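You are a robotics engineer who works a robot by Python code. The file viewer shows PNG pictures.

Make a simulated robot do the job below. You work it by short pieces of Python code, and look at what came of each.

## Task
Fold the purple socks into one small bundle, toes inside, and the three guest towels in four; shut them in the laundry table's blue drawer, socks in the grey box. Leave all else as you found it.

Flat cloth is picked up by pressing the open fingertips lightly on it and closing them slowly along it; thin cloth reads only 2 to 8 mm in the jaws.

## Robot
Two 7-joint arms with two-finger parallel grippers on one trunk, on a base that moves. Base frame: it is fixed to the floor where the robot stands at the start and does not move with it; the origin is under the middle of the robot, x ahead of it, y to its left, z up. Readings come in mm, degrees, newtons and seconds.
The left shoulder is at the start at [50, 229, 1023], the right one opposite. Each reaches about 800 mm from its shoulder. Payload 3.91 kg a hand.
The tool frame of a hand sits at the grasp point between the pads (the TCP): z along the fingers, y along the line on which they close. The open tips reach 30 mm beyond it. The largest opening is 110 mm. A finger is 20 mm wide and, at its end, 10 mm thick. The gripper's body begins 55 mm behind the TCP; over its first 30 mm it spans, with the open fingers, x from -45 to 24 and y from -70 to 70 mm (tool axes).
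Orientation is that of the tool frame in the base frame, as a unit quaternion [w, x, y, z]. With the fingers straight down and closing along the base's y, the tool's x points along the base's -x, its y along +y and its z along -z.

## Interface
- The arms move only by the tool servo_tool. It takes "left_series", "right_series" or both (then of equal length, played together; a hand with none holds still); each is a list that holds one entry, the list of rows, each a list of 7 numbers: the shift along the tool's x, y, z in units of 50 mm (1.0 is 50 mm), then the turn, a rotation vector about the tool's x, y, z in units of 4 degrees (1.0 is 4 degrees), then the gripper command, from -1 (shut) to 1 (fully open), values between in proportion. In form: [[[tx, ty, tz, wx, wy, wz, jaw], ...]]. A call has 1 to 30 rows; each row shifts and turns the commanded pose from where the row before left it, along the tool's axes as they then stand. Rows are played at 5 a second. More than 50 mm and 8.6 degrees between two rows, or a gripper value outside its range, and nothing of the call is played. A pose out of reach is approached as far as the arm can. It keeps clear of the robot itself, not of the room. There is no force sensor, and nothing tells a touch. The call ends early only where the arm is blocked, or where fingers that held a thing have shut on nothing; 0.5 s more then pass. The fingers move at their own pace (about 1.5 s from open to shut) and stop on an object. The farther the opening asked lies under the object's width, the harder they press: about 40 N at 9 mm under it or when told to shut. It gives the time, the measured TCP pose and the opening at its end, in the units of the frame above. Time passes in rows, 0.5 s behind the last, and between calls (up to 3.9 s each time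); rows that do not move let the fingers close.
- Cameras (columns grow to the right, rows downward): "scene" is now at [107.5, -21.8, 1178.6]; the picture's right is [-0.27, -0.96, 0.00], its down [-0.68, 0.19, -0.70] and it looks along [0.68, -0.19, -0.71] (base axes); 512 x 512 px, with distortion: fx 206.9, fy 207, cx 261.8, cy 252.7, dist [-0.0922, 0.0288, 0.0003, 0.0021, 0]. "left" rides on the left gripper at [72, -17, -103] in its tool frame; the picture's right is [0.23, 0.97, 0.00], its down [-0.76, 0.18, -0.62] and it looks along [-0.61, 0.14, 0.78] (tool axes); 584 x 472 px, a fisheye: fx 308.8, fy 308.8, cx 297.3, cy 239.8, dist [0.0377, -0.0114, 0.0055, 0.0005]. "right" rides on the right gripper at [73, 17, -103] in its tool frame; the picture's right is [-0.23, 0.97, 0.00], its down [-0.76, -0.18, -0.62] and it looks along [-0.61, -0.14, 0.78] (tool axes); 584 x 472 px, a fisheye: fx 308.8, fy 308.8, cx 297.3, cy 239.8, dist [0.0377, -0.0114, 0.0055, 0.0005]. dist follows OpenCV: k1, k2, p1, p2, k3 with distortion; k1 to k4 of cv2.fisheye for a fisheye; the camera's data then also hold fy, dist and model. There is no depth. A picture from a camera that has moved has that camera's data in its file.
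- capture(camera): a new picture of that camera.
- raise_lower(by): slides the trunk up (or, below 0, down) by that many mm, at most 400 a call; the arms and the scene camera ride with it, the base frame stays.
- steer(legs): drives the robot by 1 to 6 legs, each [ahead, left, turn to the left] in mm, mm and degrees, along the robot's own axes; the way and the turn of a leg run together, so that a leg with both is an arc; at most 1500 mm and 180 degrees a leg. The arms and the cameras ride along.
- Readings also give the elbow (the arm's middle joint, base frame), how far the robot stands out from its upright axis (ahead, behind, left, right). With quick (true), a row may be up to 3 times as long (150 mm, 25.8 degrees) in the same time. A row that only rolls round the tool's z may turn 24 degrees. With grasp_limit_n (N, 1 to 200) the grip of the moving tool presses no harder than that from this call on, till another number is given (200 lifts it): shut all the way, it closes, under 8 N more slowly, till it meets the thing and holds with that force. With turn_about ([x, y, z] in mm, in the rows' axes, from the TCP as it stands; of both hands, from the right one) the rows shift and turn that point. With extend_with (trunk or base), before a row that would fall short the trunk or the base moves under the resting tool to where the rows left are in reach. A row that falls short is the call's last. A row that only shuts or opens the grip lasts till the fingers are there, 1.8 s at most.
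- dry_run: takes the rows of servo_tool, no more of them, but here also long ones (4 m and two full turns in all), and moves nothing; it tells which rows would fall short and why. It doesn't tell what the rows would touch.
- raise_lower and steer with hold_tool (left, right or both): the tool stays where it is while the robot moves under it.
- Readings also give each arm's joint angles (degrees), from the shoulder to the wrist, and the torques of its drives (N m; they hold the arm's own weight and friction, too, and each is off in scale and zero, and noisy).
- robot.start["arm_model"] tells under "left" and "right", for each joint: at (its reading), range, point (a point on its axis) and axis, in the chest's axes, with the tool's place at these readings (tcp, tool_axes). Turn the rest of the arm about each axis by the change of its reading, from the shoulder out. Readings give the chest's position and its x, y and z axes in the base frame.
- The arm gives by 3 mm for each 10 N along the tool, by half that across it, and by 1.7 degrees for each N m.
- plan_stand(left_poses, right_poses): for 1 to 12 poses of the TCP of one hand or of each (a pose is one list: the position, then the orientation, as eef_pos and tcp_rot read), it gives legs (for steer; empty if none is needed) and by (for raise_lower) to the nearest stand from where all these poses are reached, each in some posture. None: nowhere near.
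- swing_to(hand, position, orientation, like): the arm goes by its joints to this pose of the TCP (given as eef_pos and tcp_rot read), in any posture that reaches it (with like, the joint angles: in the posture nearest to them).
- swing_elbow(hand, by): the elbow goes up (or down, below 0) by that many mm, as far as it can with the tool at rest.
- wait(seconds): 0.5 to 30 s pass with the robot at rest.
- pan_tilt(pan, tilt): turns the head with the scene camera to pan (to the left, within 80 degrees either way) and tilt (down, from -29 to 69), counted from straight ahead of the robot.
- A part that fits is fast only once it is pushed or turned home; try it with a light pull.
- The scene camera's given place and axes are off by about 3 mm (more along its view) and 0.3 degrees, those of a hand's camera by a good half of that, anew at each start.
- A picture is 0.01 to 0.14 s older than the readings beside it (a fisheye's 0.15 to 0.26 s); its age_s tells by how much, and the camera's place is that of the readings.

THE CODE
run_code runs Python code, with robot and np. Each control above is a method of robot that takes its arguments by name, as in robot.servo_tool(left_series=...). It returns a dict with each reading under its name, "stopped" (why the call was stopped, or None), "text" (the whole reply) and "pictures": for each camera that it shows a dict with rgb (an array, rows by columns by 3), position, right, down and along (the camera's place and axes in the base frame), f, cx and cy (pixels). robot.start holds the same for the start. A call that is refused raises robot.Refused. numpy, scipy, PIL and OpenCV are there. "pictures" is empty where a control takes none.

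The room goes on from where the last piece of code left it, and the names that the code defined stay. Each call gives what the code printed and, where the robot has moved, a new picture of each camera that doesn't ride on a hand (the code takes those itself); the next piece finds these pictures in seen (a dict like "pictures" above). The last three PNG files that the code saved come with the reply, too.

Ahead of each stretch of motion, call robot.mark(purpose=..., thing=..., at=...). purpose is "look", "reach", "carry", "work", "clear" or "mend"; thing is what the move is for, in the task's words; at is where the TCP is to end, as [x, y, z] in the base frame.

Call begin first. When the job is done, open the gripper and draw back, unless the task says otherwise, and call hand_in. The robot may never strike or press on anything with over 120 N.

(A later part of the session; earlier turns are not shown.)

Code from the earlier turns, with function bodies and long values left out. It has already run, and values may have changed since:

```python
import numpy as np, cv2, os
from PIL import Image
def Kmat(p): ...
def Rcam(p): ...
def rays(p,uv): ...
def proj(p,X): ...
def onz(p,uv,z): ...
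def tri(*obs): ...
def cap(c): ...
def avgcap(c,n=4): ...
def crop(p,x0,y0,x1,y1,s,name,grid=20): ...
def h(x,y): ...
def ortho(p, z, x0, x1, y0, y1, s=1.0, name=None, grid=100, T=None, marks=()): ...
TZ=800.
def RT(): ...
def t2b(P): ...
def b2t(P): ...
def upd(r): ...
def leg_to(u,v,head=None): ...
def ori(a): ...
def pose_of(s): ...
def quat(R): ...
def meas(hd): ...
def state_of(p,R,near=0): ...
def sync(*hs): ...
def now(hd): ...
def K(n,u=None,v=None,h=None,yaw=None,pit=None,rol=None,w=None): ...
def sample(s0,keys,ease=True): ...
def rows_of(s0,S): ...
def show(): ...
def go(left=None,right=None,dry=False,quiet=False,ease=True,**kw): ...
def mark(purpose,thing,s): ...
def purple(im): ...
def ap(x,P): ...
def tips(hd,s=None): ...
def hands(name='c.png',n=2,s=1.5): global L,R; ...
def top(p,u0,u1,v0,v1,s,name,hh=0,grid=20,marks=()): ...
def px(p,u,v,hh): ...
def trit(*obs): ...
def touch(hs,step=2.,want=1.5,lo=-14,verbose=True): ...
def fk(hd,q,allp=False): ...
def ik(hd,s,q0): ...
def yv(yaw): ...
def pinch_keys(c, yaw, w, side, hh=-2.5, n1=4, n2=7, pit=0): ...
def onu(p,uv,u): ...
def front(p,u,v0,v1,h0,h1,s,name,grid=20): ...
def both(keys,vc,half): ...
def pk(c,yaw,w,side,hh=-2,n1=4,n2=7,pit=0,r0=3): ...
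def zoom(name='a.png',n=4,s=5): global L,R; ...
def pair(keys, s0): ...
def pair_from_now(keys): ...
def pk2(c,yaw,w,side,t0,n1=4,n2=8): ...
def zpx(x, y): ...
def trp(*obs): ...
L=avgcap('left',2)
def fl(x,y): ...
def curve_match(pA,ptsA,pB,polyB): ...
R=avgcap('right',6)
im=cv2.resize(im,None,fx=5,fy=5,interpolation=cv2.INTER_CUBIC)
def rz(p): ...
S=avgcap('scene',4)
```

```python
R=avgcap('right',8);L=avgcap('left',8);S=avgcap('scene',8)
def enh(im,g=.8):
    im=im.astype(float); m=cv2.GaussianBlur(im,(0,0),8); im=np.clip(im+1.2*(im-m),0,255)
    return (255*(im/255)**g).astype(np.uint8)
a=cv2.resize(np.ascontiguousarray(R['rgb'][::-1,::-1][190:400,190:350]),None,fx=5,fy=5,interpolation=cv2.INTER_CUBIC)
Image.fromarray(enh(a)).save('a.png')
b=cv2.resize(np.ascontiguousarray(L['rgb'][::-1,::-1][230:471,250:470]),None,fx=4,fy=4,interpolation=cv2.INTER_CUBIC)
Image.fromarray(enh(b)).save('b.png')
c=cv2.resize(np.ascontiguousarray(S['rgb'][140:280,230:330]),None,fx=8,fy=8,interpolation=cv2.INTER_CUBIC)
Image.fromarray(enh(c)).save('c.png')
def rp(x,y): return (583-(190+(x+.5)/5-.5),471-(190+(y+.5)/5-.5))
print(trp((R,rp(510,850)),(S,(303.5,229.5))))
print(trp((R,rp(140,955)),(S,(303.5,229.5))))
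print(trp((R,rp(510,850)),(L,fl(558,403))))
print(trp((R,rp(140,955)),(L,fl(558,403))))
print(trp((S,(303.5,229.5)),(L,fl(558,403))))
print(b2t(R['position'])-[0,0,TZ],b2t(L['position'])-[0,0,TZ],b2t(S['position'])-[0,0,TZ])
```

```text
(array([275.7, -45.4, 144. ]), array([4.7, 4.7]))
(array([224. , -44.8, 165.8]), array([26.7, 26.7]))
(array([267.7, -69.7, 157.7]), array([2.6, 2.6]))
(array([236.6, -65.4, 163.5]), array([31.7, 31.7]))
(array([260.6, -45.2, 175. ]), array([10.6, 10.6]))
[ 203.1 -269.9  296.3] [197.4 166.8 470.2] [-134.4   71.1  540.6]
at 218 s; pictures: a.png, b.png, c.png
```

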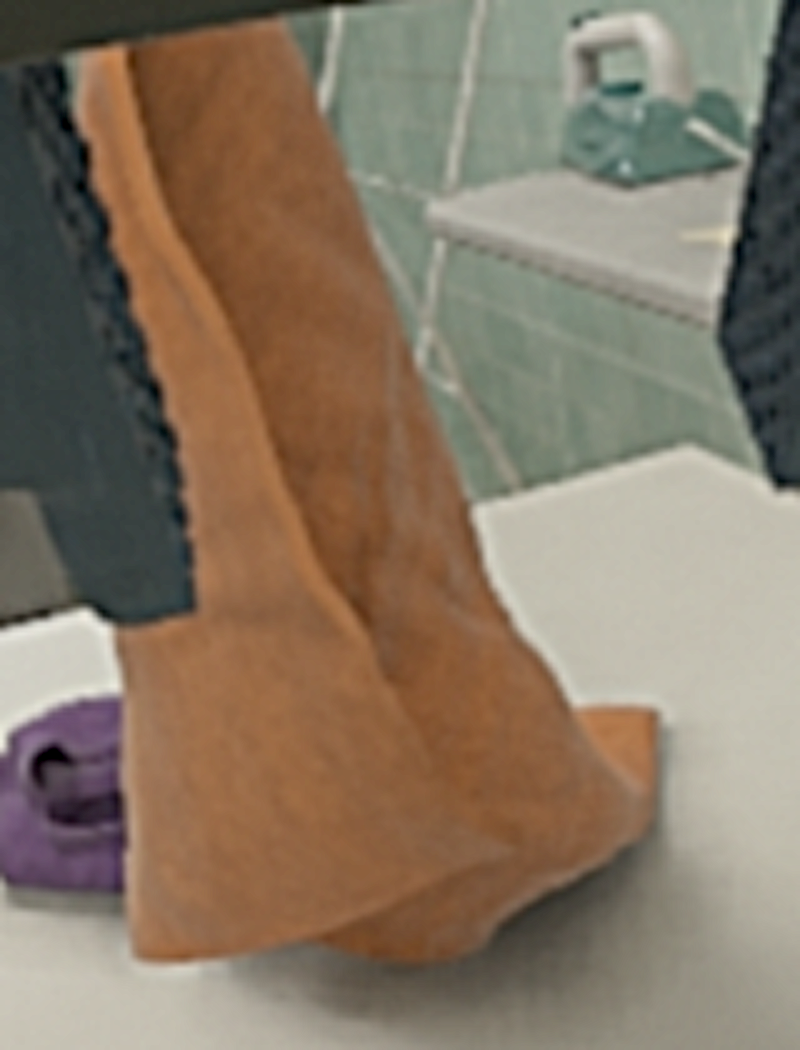

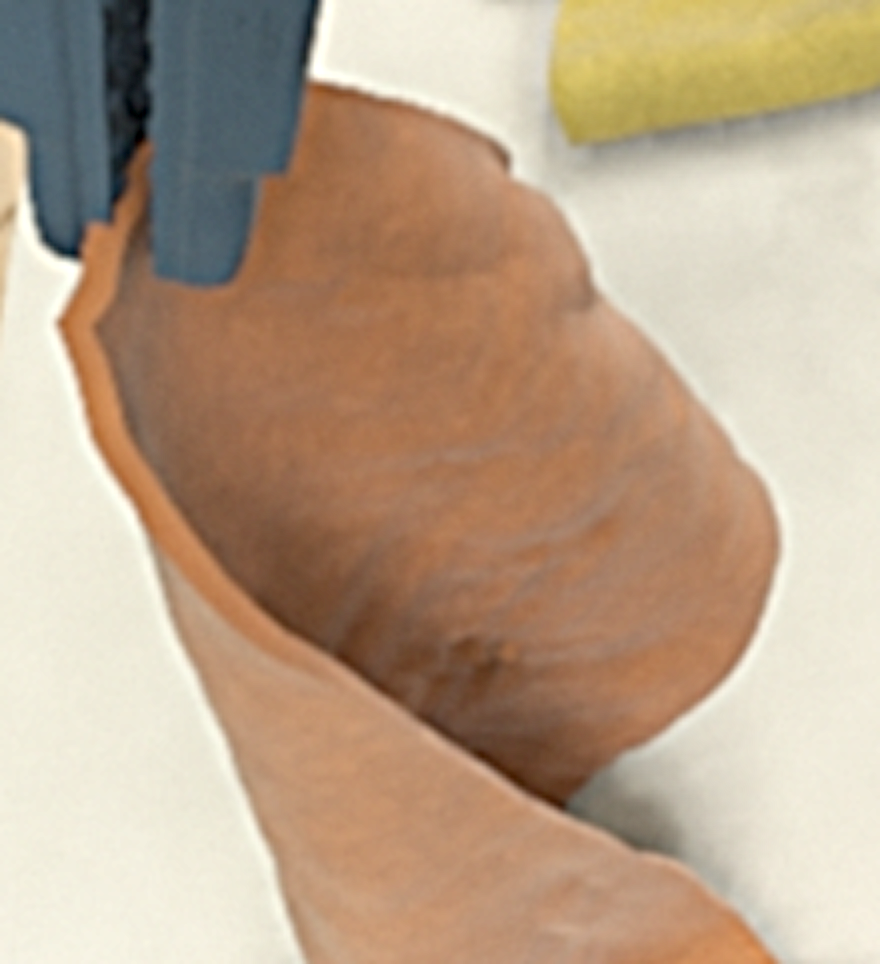

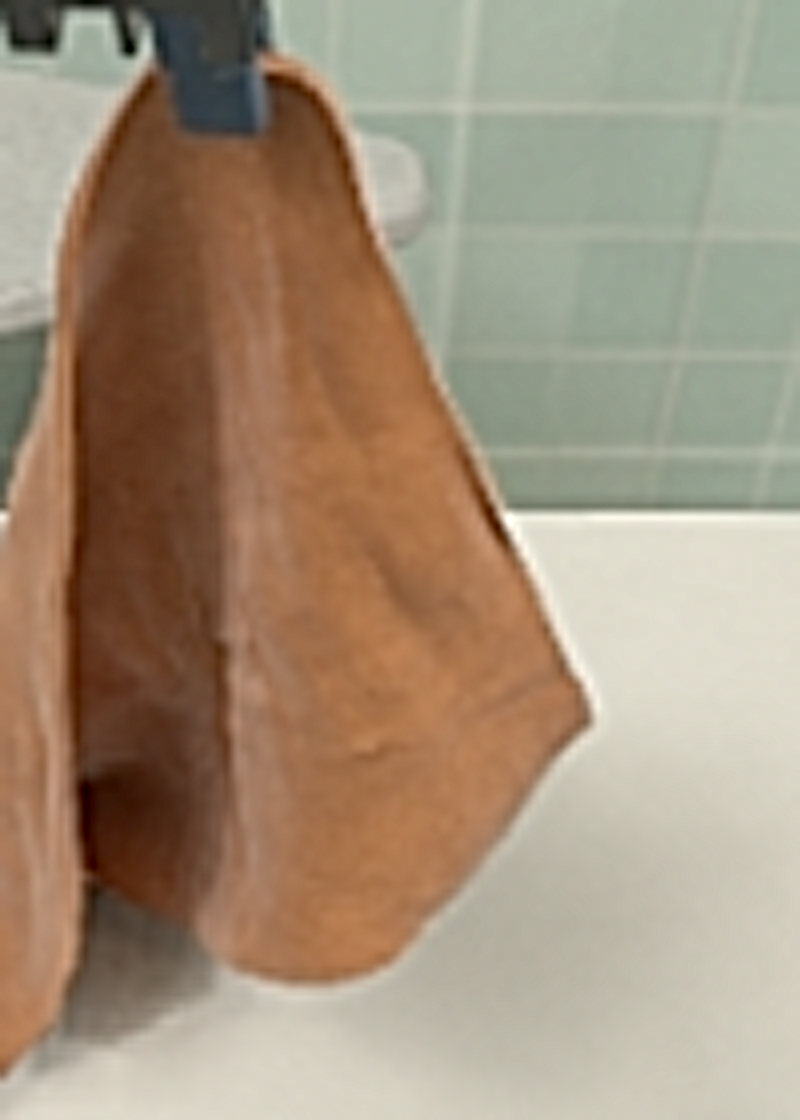

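```python
def sp(x,y): return (230+(x+.5)/8-.5,140+(y+.5)/8-.5)
def dens(P,n=40):
    P=np.array(P,float); d=np.r_[0,np.cumsum(np.linalg.norm(np.diff(P,axis=0),axis=1))]; t=np.linspace(0,d[-1],n)
    return np.c_[np.interp(t,d,P[:,0]),np.interp(t,d,P[:,1])]
Rs=[(120,60),(150,170),(190,255),(235,335),(265,450),(310,570),(365,635),(390,690),(430,770),(510,850)]
Rl=[(510,850),(440,885),(320,935),(220,957),(140,955)]
Ss=[(350,130),(385,260),(450,390),(510,520),(560,640),(595,715)]
Sl=[(595,715),(540,780),(470,880),(400,965),(310,985),(230,965)]
for nm,A,B in (('short',Rs,Ss),('long',Rl,Sl)):
    print(nm)
    for a in A:
        best=min((trp((R,rp(*a)),(S,sp(*b)))+(b,) for b in dens(B,80)),key=lambda t:t[1][0])
        print(a,best)
```

```text
short
(120, 60) (array([242.1,  12.8, 284.1]), array([0.1, 0.1]), array([474.4, 442.8]))
(150, 170) (array([242.7,   3.4, 264.4]), array([0.1, 0.1]), array([501.3, 501.2]))
(190, 255) (array([246.1,  -3.2, 249.1]), array([0.2, 0.2]), array([517.5, 538.1]))
(235, 335) (array([250.4,  -9. , 234.7]), array([0.4, 0.4]), array([529.9, 567.8]))
(265, 450) (array([250. , -17.9, 215.6]), array([0.2, 0.2]), array([551.6, 619.8]))
(310, 570) (array([252.1, -26.9, 195.7]), array([0.5, 0.5]), array([571.2, 663.9]))
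(365, 635) (array([257.5, -32.6, 182.9]), array([0.4, 0.4]), array([581.4, 685.8]))
(390, 690) (array([259.4, -36.5, 173.9]), array([0.2, 0.2]), array([588.2, 700.4]))
(430, 770) (array([263.6, -41.7, 160.8]), array([2.2, 2.2]), array([595., 715.]))
(510, 850) (array([275.7, -46.5, 145.3]), array([5.3, 5.3]), array([595., 715.]))
long
(510, 850) (array([275.8, -35.8, 133.7]), array([0.2, 0.2]), array([562.8, 753. ]))
(440, 885) (array([264.5, -22.6, 121.6]), array([0.3, 0.3]), array([524.5, 802.1]))
(320, 935) (array([242.4,  -3.5, 105.8]), array([0.1, 0.1]), array([471. , 878.6]))
(220, 957) (array([222.9,  14.8,  95.2]), array([0.1, 0.1]), array([419.6, 941.2]))
(140, 955) (array([208. ,  22. ,  98.2]), array([1.9, 1.9]), array([399.7, 965.1]))
at 218 s; pictures: none, as the robot has not moved
```

```python
def fdir(yaw,pit): 
    y,p=np.radians(yaw),np.radians(pit); return np.array([np.cos(y)*np.sin(p),np.sin(y)*np.sin(p),-np.cos(p)])
G=np.array([253.5,-20,146.6])
for yw,pt in ((112,45),(120,42)):
    pre=G-60*fdir(yw,pt)
    go(right=[K(6,*pre,yw,pt,0,56),K(4,*G)],dry=True)
```

```text
right rows 10 max step 19.8 mm 7.8 deg
every row is in reach
right rows 10 max step 21.2 mm 9.6 deg
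Traceback (most recent call last):
  File "code88", line 6, in <module>
    go(right=[K(6,*pre,yw,pt,0,56),K(4,*G)],dry=True)
    ~~^^^^^^^^^^^^^^^^^^^^^^^^^^^^^^^^^^^^^^^^^^^^^^^
  File "code7", line 53, in go
    assert a<=50*lim and b<=8.6*lim,(hd,a,b)
           ^^^^^^^^^^^^^^^^^^^^^^^^
AssertionError: ('right', np.float64(21.18850610261814), np.float64(9.624999999999995))
at 218 s; pictures: scene
```

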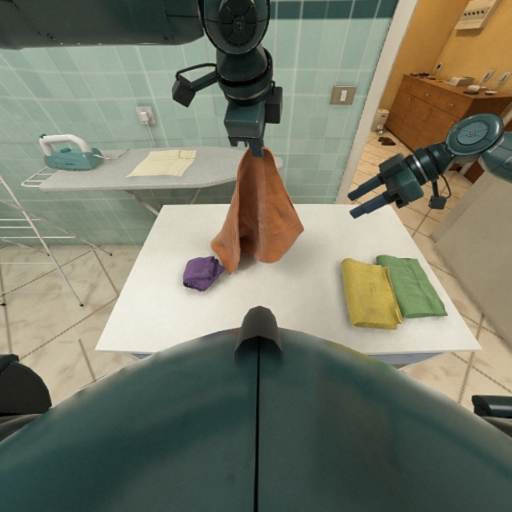

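```python
yw,pt=112,45
pre=G-55*fdir(yw,pt)
mark('reach','orange towel, second corner',[*G,yw,pt,0])
go(right=[K(7,*pre,yw,pt,0,56)])
hands(n=4)
S=avgcap('scene',4)
crop(S,240,150,400,290,6,'a.png')
a=cv2.resize(np.ascontiguousarray(R['rgb'][::-1,::-1][190:400,190:370]),None,fx=5,fy=5,interpolation=cv2.INTER_CUBIC)
Image.fromarray(enh(a)).save('b.png')
```

```text
left cmd [ 265.   80.  365. -100.    0.   30.    0.] now [265.4  80.3 364.7 -99.7   0.2  30.2   3.1] 
    q [120.8, 19.8, -96.9, 97.5, 91.2, -78.3, -20.9] tq [12.81, 1.96, 5.59, -2.37, -0.5, 0.21, -0.15]
right cmd [268.1 -56.1 185.5 112.   45.    0.   56. ] now [267.8 -55.3 185.6 111.8  44.8   0.3  54.9] 
    q [79.2, 38.9, -80.8, 70.6, 125.8, -83.3, -83.9] tq [20.5, 1.29, 6.1, 1.13, 0.37, 0.01, -0.06]
t 220.3 chest [-240.9   71.1 1192.7]
at 221 s; pictures: scene, c.png, a.png, b.png
```

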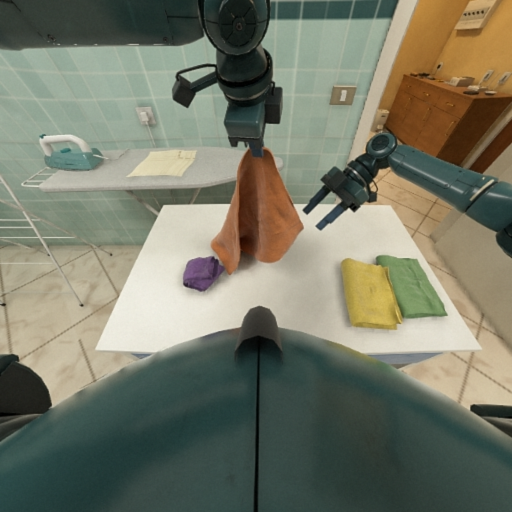

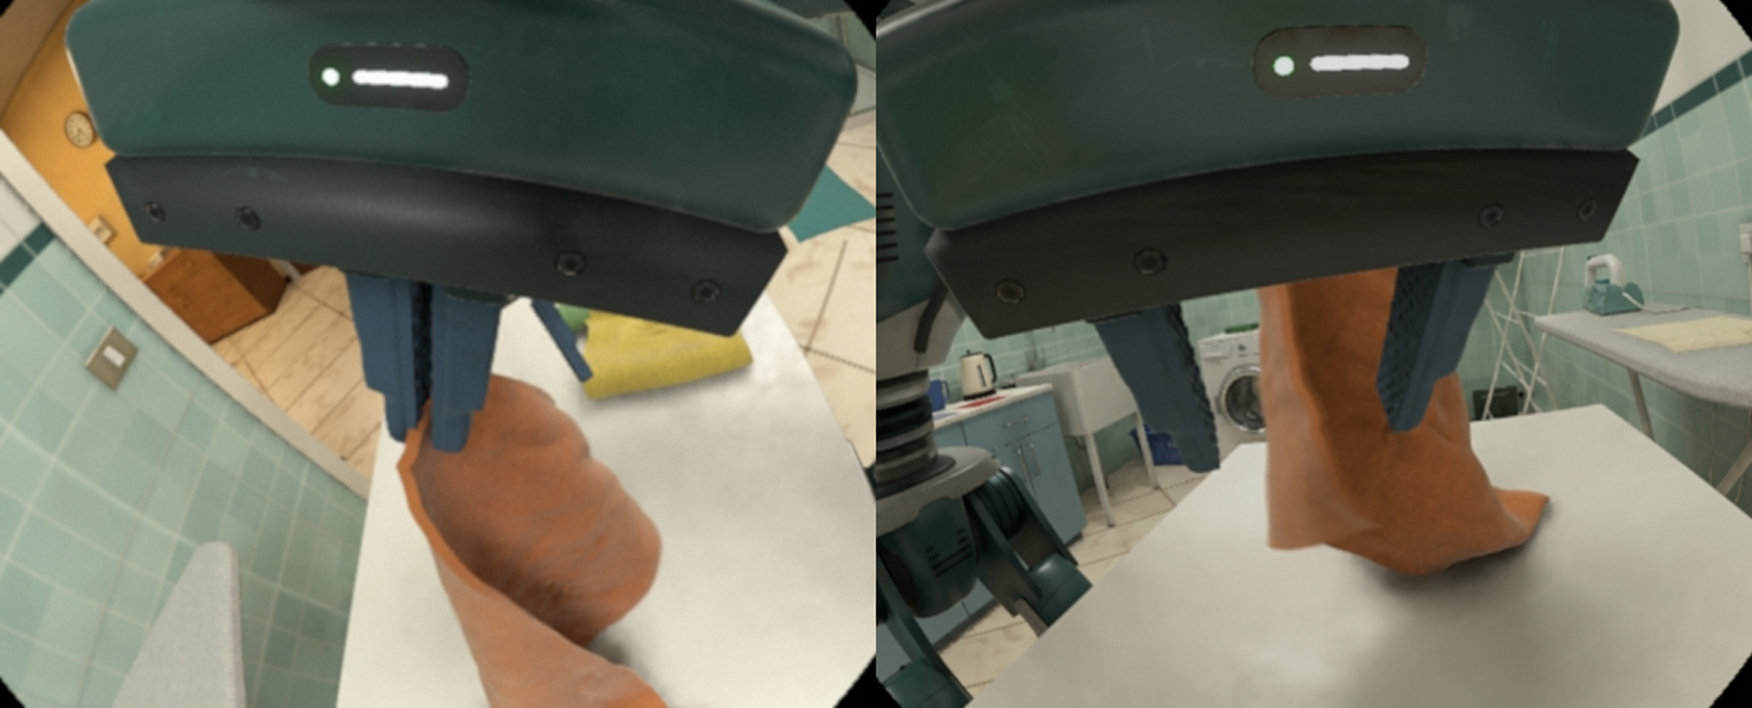

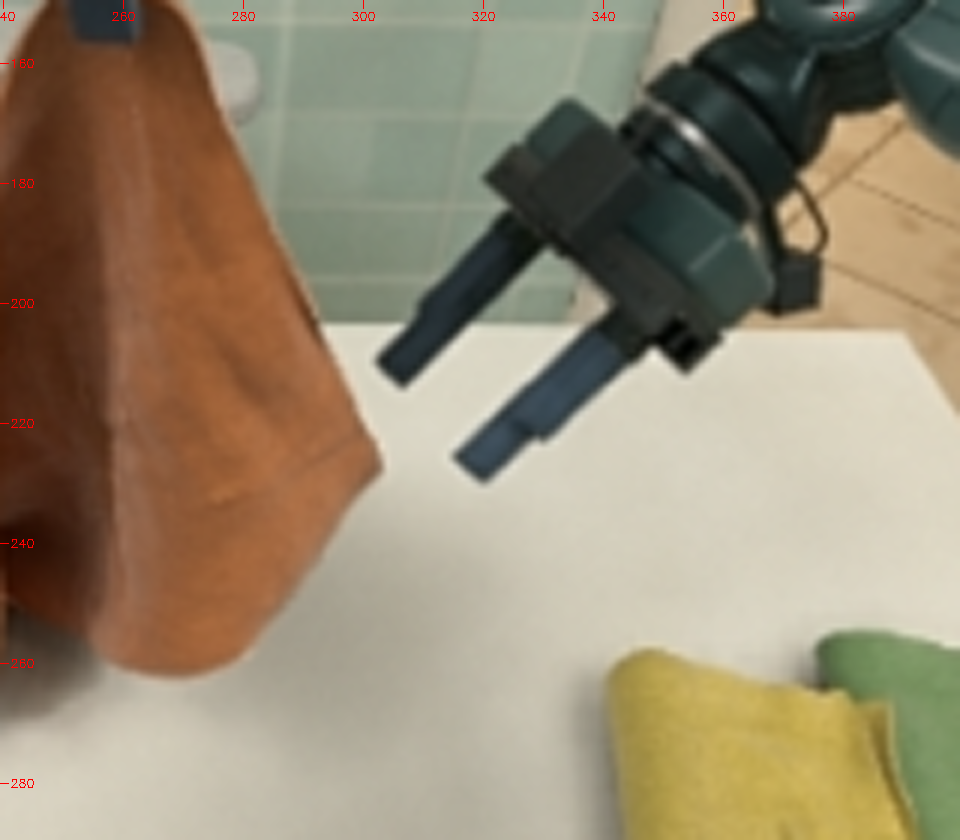

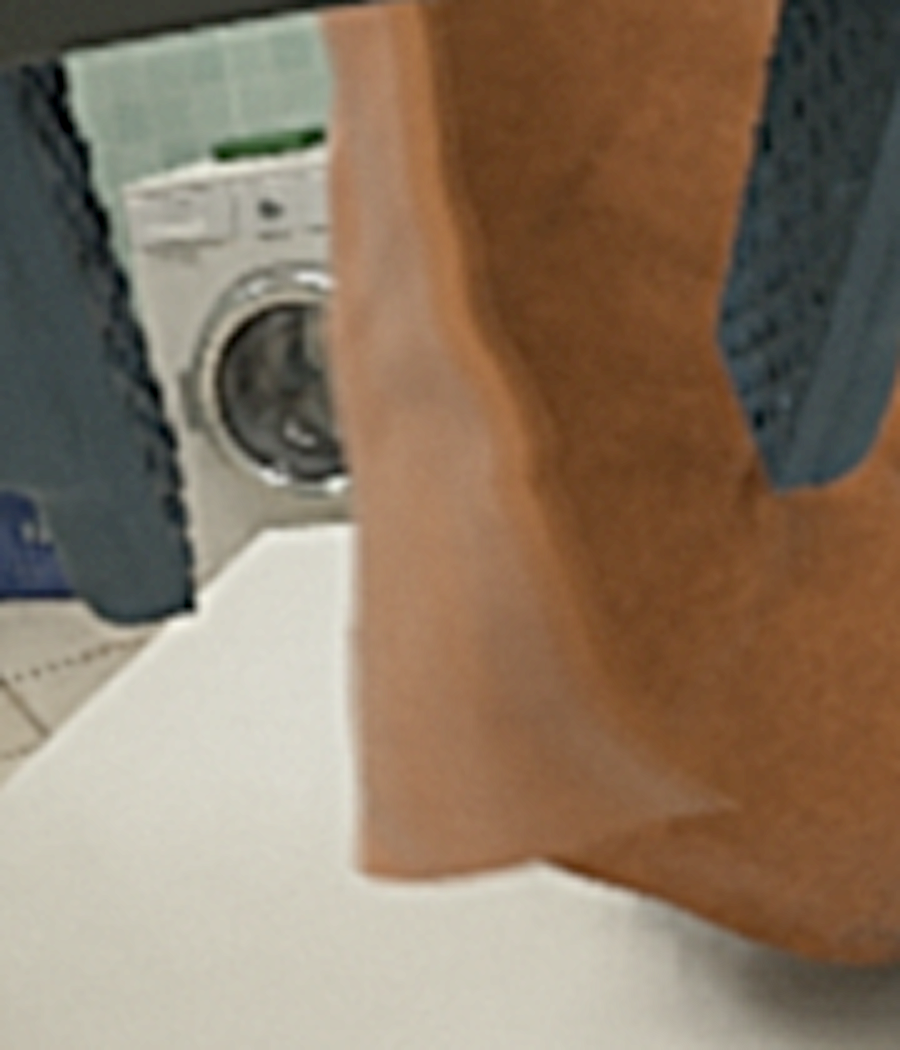

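```python
Rs=[(440,100),(460,260),(520,390),(545,500),(590,640),(650,745),(735,805)]
Rl=[(735,805),(640,825),(540,862),(400,882)]
yw,pt=112,45
ax=np.array([fdir(yw,pt),fdir(yw,pt+90),[*yv(yw),0]])
for nm,A,B in (('short',Rs,Ss),('long',Rl,Sl)):
    print(nm)
    for a in A:
        best=min((trp((R,rp(*a)),(S,sp(*b)))+(b,) for b in dens(B,80)),key=lambda t:t[1][0])
        print(a,best[0],best[1],'rel G (along, up-side, y)',ax@(best[0]-G))
```

```text
short
(440, 100) [258.8 -14.7 220. ] [0.6 0.6] rel G (along, up-side, y) [-49.8  53.9  -6.9]
(460, 260) [260.  -23.1 201.5] [0.4 0.4] rel G (along, up-side, y) [-42.5  35.1  -4.9]
(520, 390) [266.2 -29.1 186.8] [0.6 0.6] rel G (along, up-side, y) [-37.7  19.1  -8.4]
(545, 500) [267.5 -35.1 174.5] [0.6 0.6] rel G (along, up-side, y) [-33.3   6.1  -7.3]
(590, 640) [271.8 -41.3 160.1] [0.1 0.1] rel G (along, up-side, y) [-28.4  -9.2  -8.9]
(650, 745) [278.2 -45.4 149.5] [0.8 0.8] rel G (along, up-side, y) [-25.3 -21.1 -13.4]
(735, 805) [286.6 -47.5 142.1] [0.4 0.4] rel G (along, up-side, y) [-23.6 -30.  -20.4]
long
(735, 805) [286.1 -46.  140.8] [0. 0.] rel G (along, up-side, y) [-21.6 -29.8 -20.4]
(640, 825) [271.9 -30.3 129.3] [0.2 0.2] rel G (along, up-side, y) [  0.6 -23.9 -13.3]
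(540, 862) [254.2 -13.9 114.2] [0.2 0.2] rel G (along, up-side, y) [ 26.7 -19.   -2.9]
(400, 882) [219.7  20.   89.1] [0.1 0.1] rel G (along, up-side, y) [75.8 -5.5 16.3]
at 221 s; pictures: none, as the robot has not moved
```

```python
G2=G+2*ax[0]-4*ax[1]-7*ax[2]
mark('reach','orange towel, second corner',[*G2,yw,pt,0])
go(right=[K(5,*G2,yw,pt,0,50),K(5,w=0),K(1)])
hands(n=3)
S=avgcap('scene',4)
crop(S,200,130,380,290,5,'a.png')
```

```text
left cmd [ 265.   80.  365. -100.    0.   30.    0.] now [265.5  80.3 364.7 -99.7   0.2  30.2   3.1] 
    q [120.8, 19.8, -96.9, 97.5, 91.2, -78.3, -20.9] tq [13.19, 1.65, 5.67, -2.73, -0.55, 0.19, -0.13]
right cmd [260.5 -18.7 142.4 112.   45.    0.    0. ] now [260.2 -17.5 142.1 111.8  44.8   0.3   3.7] 
    q [74.5, 35.2, -81.4, 71.6, 122.8, -77.3, -83.0] tq [21.17, 0.77, 6.2, 1.22, 0.42, -0.07, -0.09]
t 229.6 chest [-240.8   71.1 1192.7]
at 230 s; pictures: scene, c.png, a.png
```

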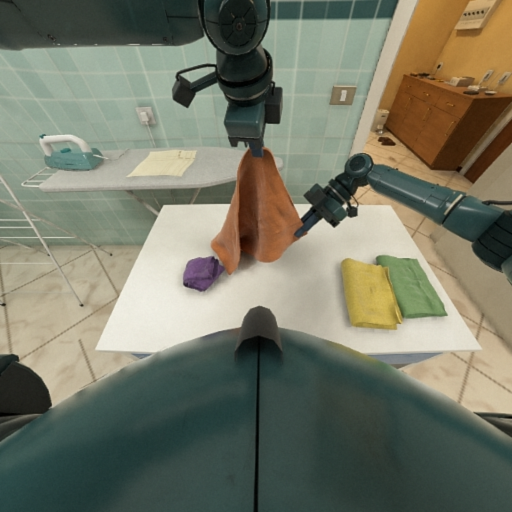

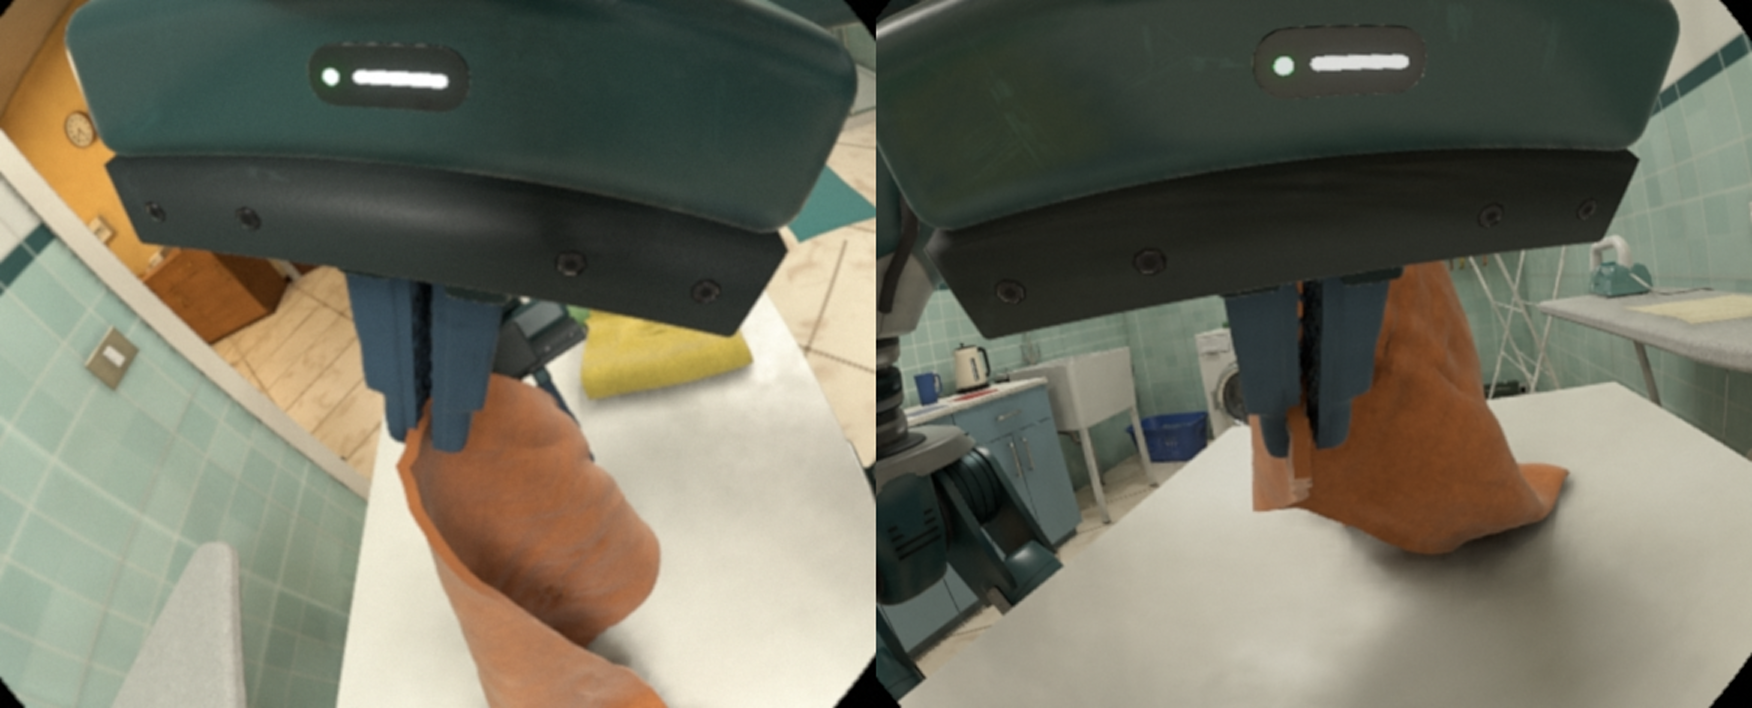

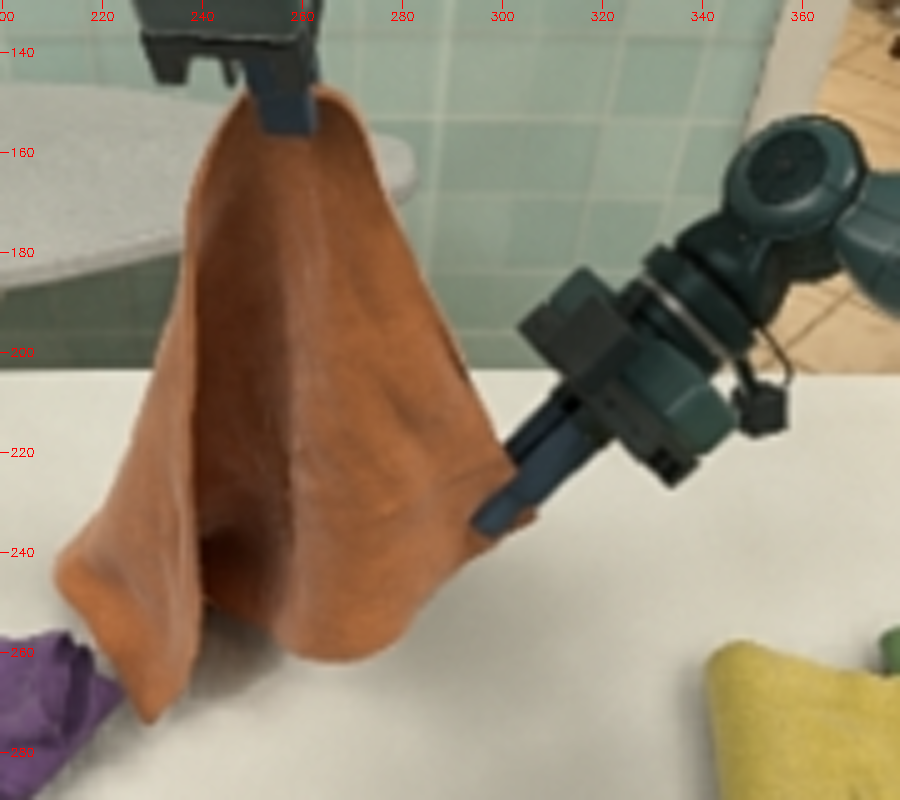

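```python
top(S,0,500,-500,400,1.6,'a.png',hh=10,grid=50)
vc=12
go(left=[K(12,285,vc+115,440,-90,15,32,0)],right=[K(12,285,vc-115,440,90,0,-32,0)],dry=True)
```

```text
left rows 12 max step 9.7 mm 1.9 deg
right rows 12 max step 32.8 mm 6.8 deg
every row is in reach
at 230 s; pictures: scene, a.png
```

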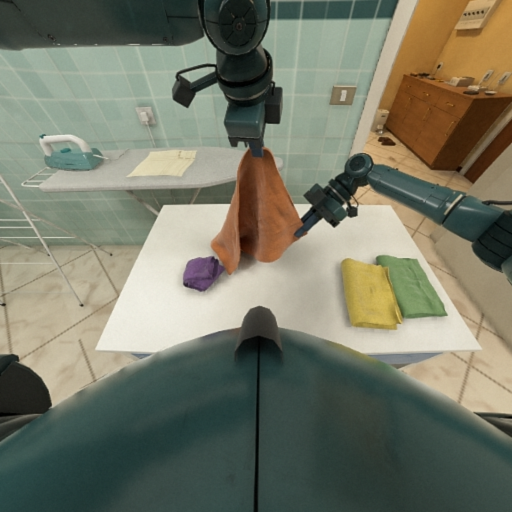

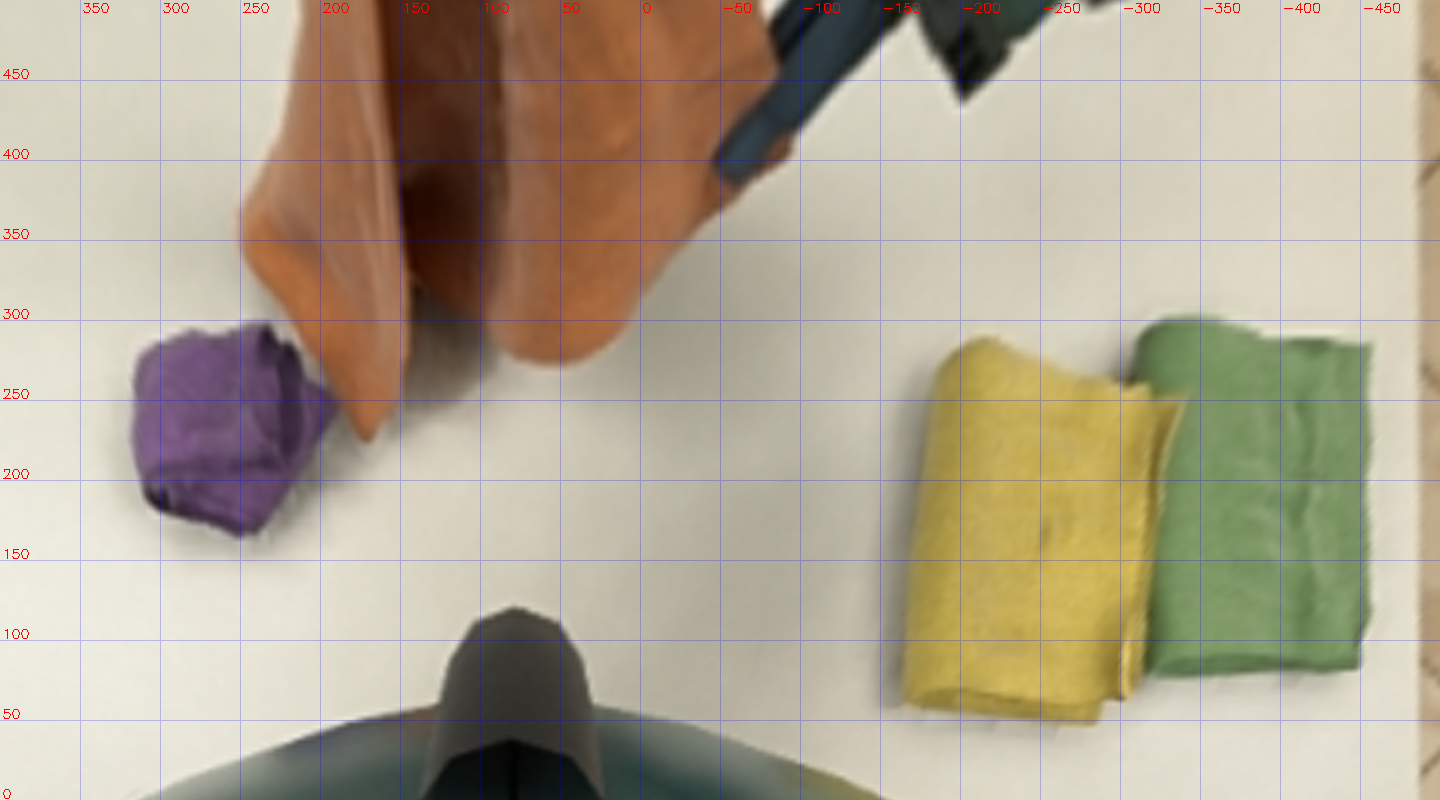

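```python
vc=15
mark('work','orange towel: spread it',[285,vc-115,440,90,0,-32])
go(left=[K(5,275,80,400,-97,5,31,0),K(7,285,vc+114,440,-90,15,32,0)],right=[K(5,272,-68,262,103,28,-12,0),K(7,285,vc-114,440,90,0,-32,0)])
hands(n=2)
S=avgcap('scene',4)
crop(S,170,80,400,330,4,'a.png')
```

```text
left cmd [285. 129. 440. -90.  15.  32.   0.] now [285.2 129.2 439.9 -90.   15.   32.    3.1] 
    q [123.2, 30.3, -91.2, 94.7, 95.7, -77.6, -18.2] tq [13.21, 1.14, 5.81, -2.47, -0.41, 0.32, 0.01]
right cmd [285. -99. 440.  90.   0. -32.   0.] now [284.6 -98.2 440.1  90.   -0.2 -32.2   3.4] 
    q [120.0, 39.7, -85.8, 97.7, 88.6, -93.1, -32.2] tq [17.84, -2.27, 5.74, -3.69, -0.53, 0.07, -0.14]
t 232.4 chest [-240.8   71.  1192.8]
at 234 s; pictures: scene, c.png, a.png
```

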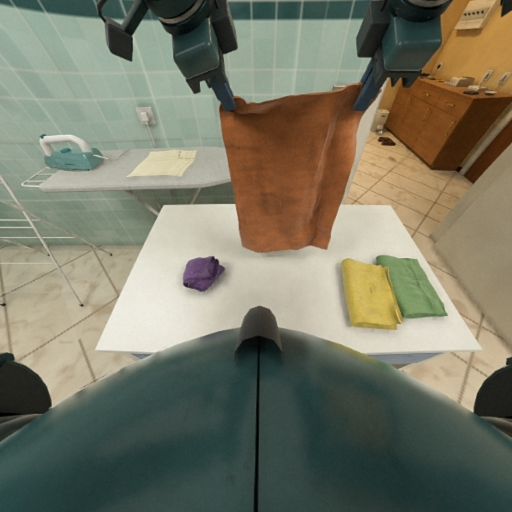

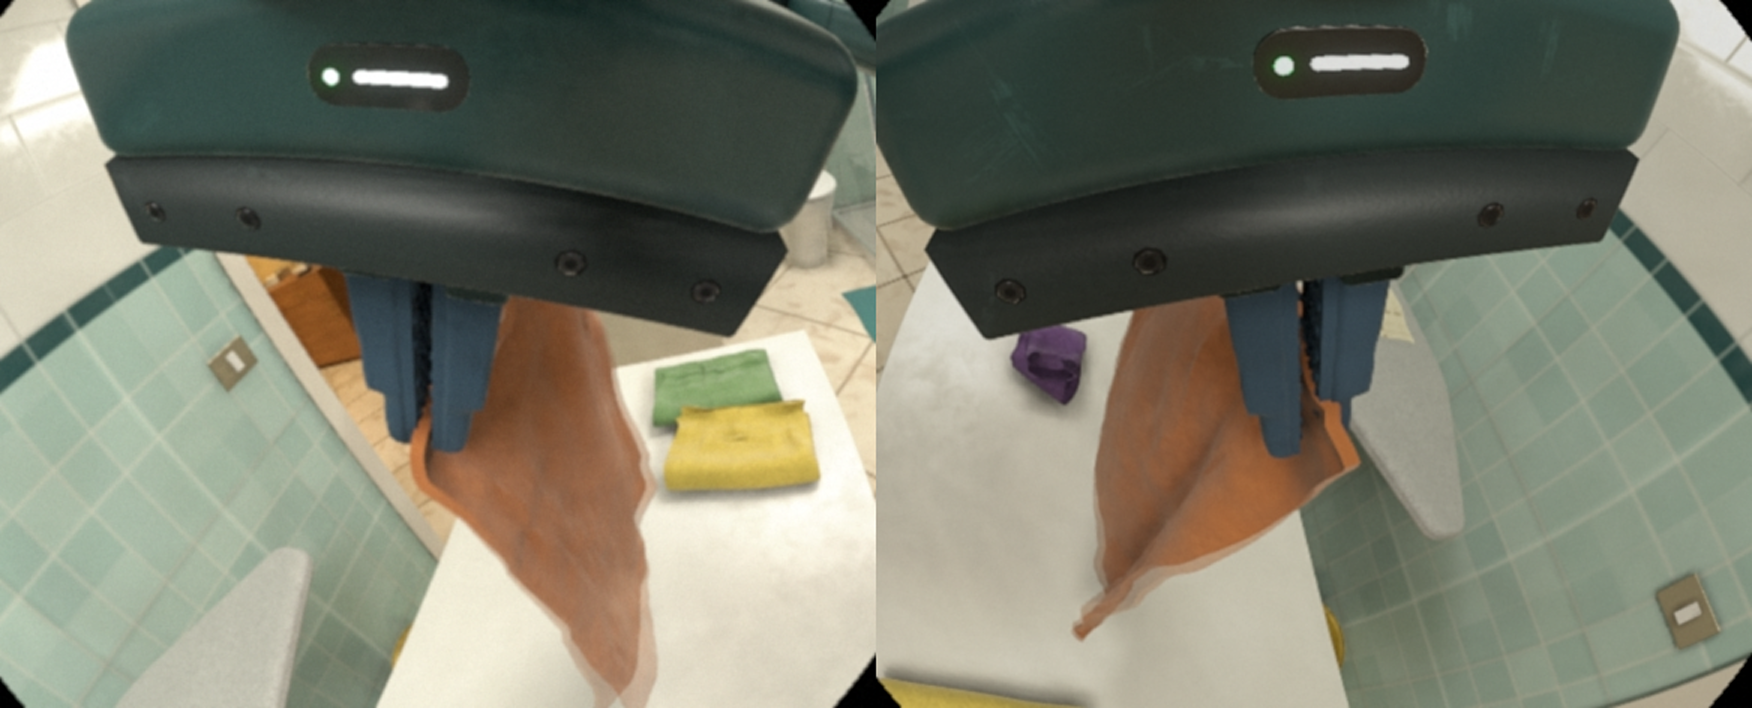

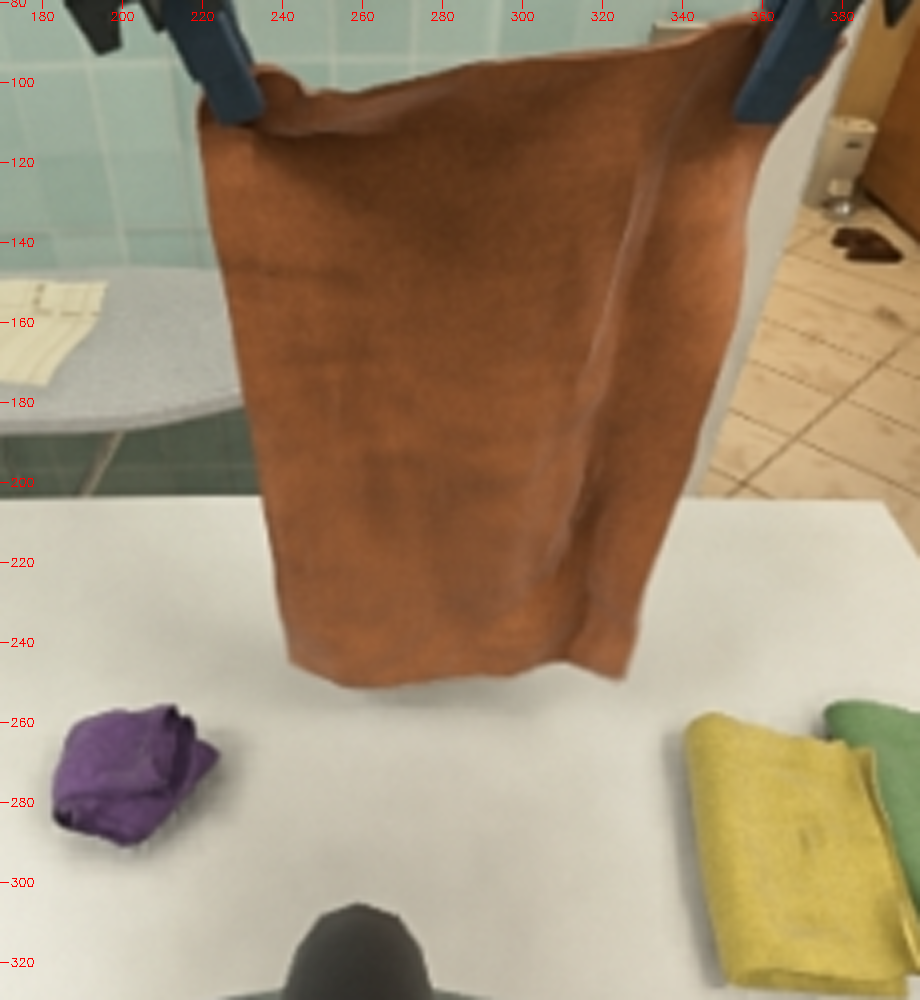

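```python
hands(n=2)
S=avgcap('scene',3)
front(S,295,-200,230,-20,500,2,'a.png')
zoom('b.png')
```

```text
at 236 s; pictures: c.png, a.png, b.png
```

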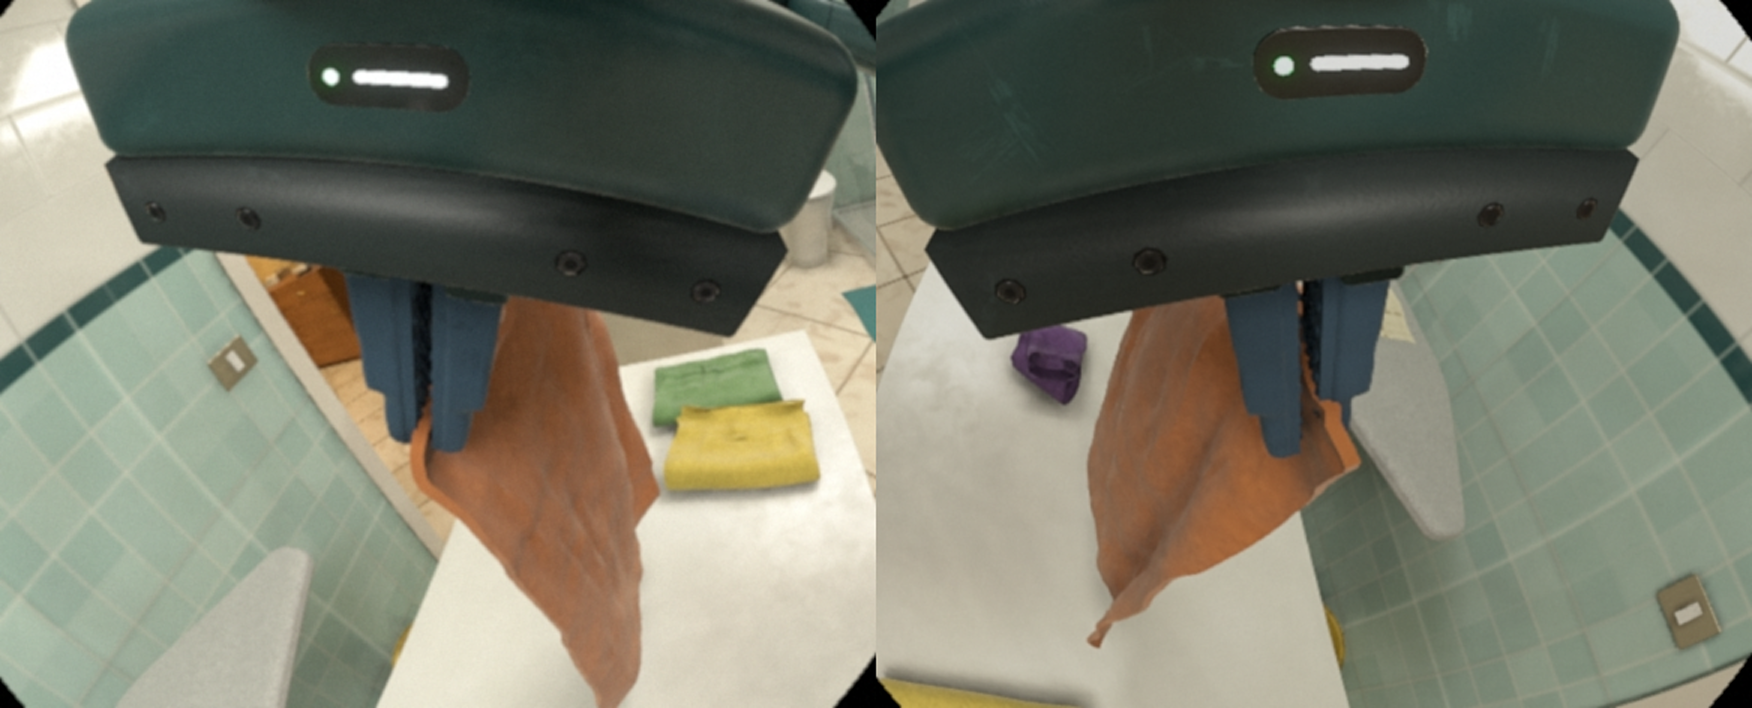

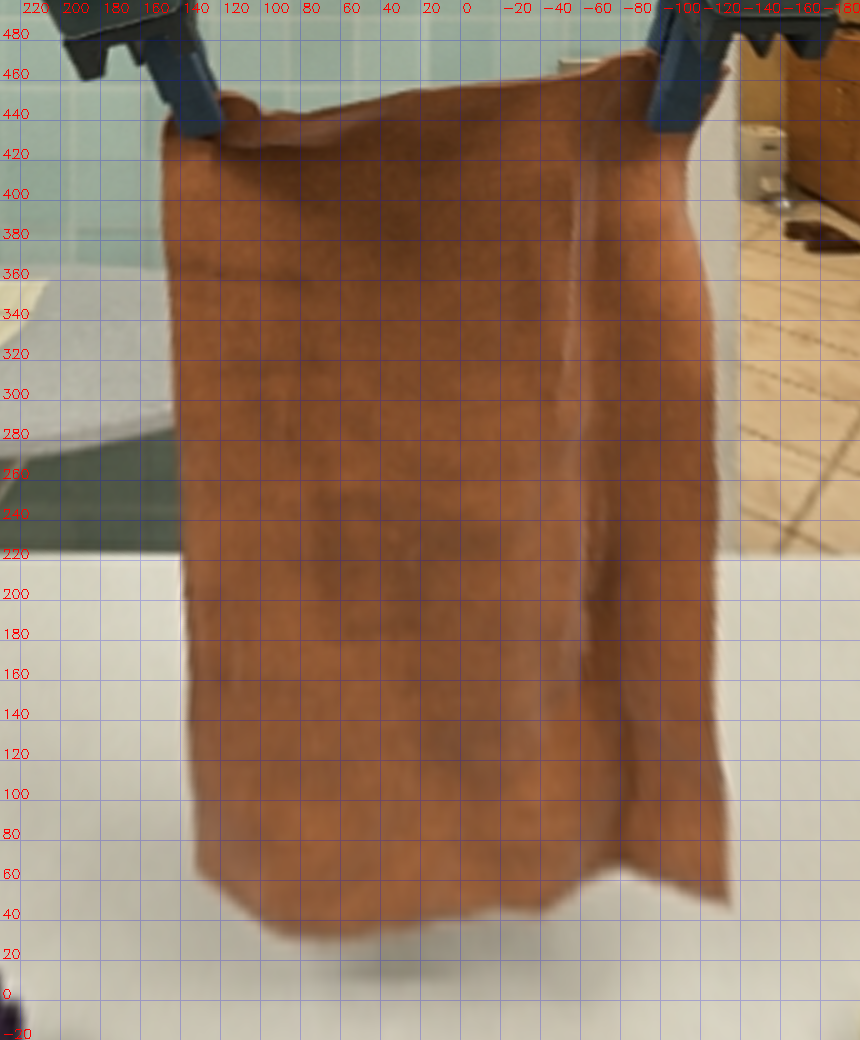

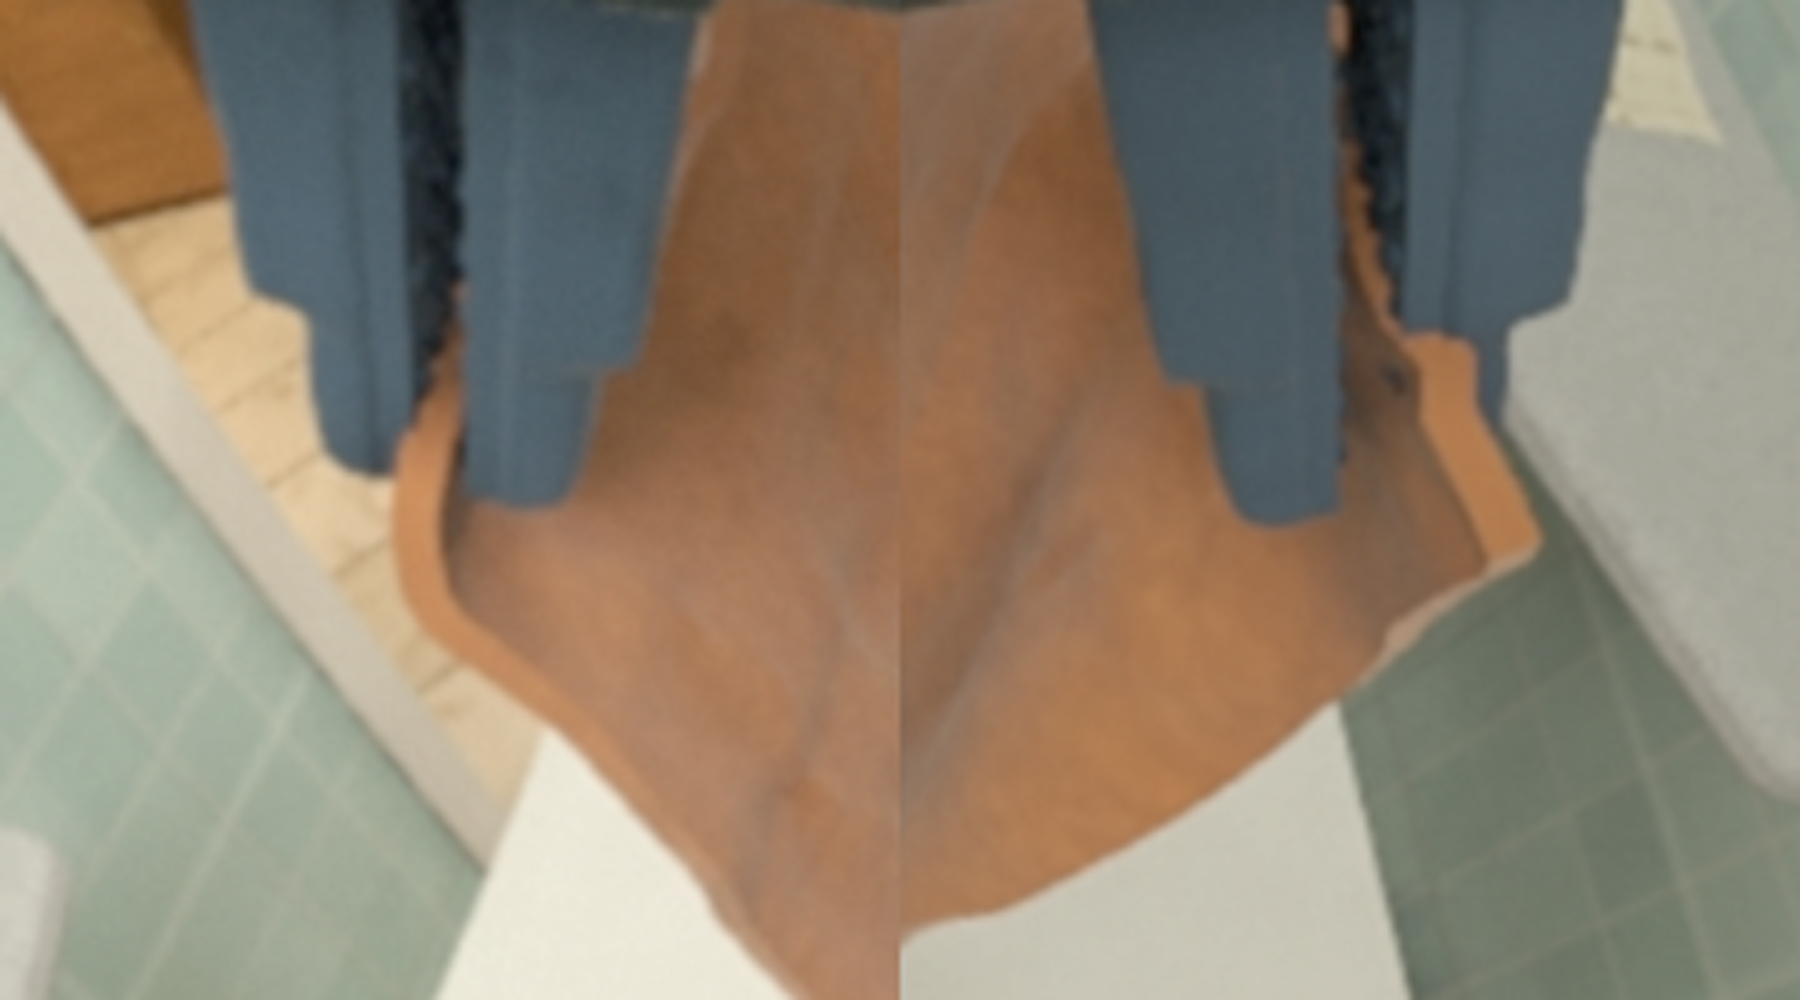

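```python
def both2(keys,vc,half,dl=(0,4),dr=(0,-12),pl=15,pr=0):
    kl=[K(n,u+dl[0],vc+half,hh+dl[1],-90,pl,t,w) for n,u,hh,t,w in keys]
    kr=[K(n,u+dr[0],vc-half,hh+dr[1],90,pr,-t,w) for n,u,hh,t,w in keys]
    return dict(left=kl,right=kr)
mv=both2([(4,265,398,30,0),(5,150,330,22,0),(4,85,284,14,0)],17,118)
r=go(**mv,dry=True)
if 'every row' in r['text']:
    mark('work','orange towel: lay it down for the first fold',[85,135,288,-90,15,14])
    go(**mv)
    hands(n=2)
    S=avgcap('scene',3)
    top(S,0,420,-250,300,2.4,'a.png',hh=4)
```

```text
left rows 13 max step 30.2 mm 2.4 deg
right rows 13 max step 30.0 mm 2.4 deg
every row is in reach
left cmd [ 85. 135. 288. -90.  15.  14.   0.] now [ 84.9 135.1 287.7 -89.6  15.4  14.    3.1] 
    q [118.1, 41.7, -93.6, 135.7, 100.0, -71.8, 7.6] tq [9.44, -0.76, 4.44, -2.64, -0.11, 0.12, -0.1]
right cmd [  85. -101.  272.   90.    0.  -14.    0.] now [  84.8 -100.6  271.6   90.1    0.   -14.1    3.4] 
    q [111.7, 54.5, -88.9, 139.9, 98.4, -91.2, -4.5] tq [12.39, -1.29, 4.67, -2.92, -0.15, -0.33, -0.12]
t 238.8 chest [-240.8   71.2 1192.4]
at 240 s; pictures: scene, c.png, a.png
```

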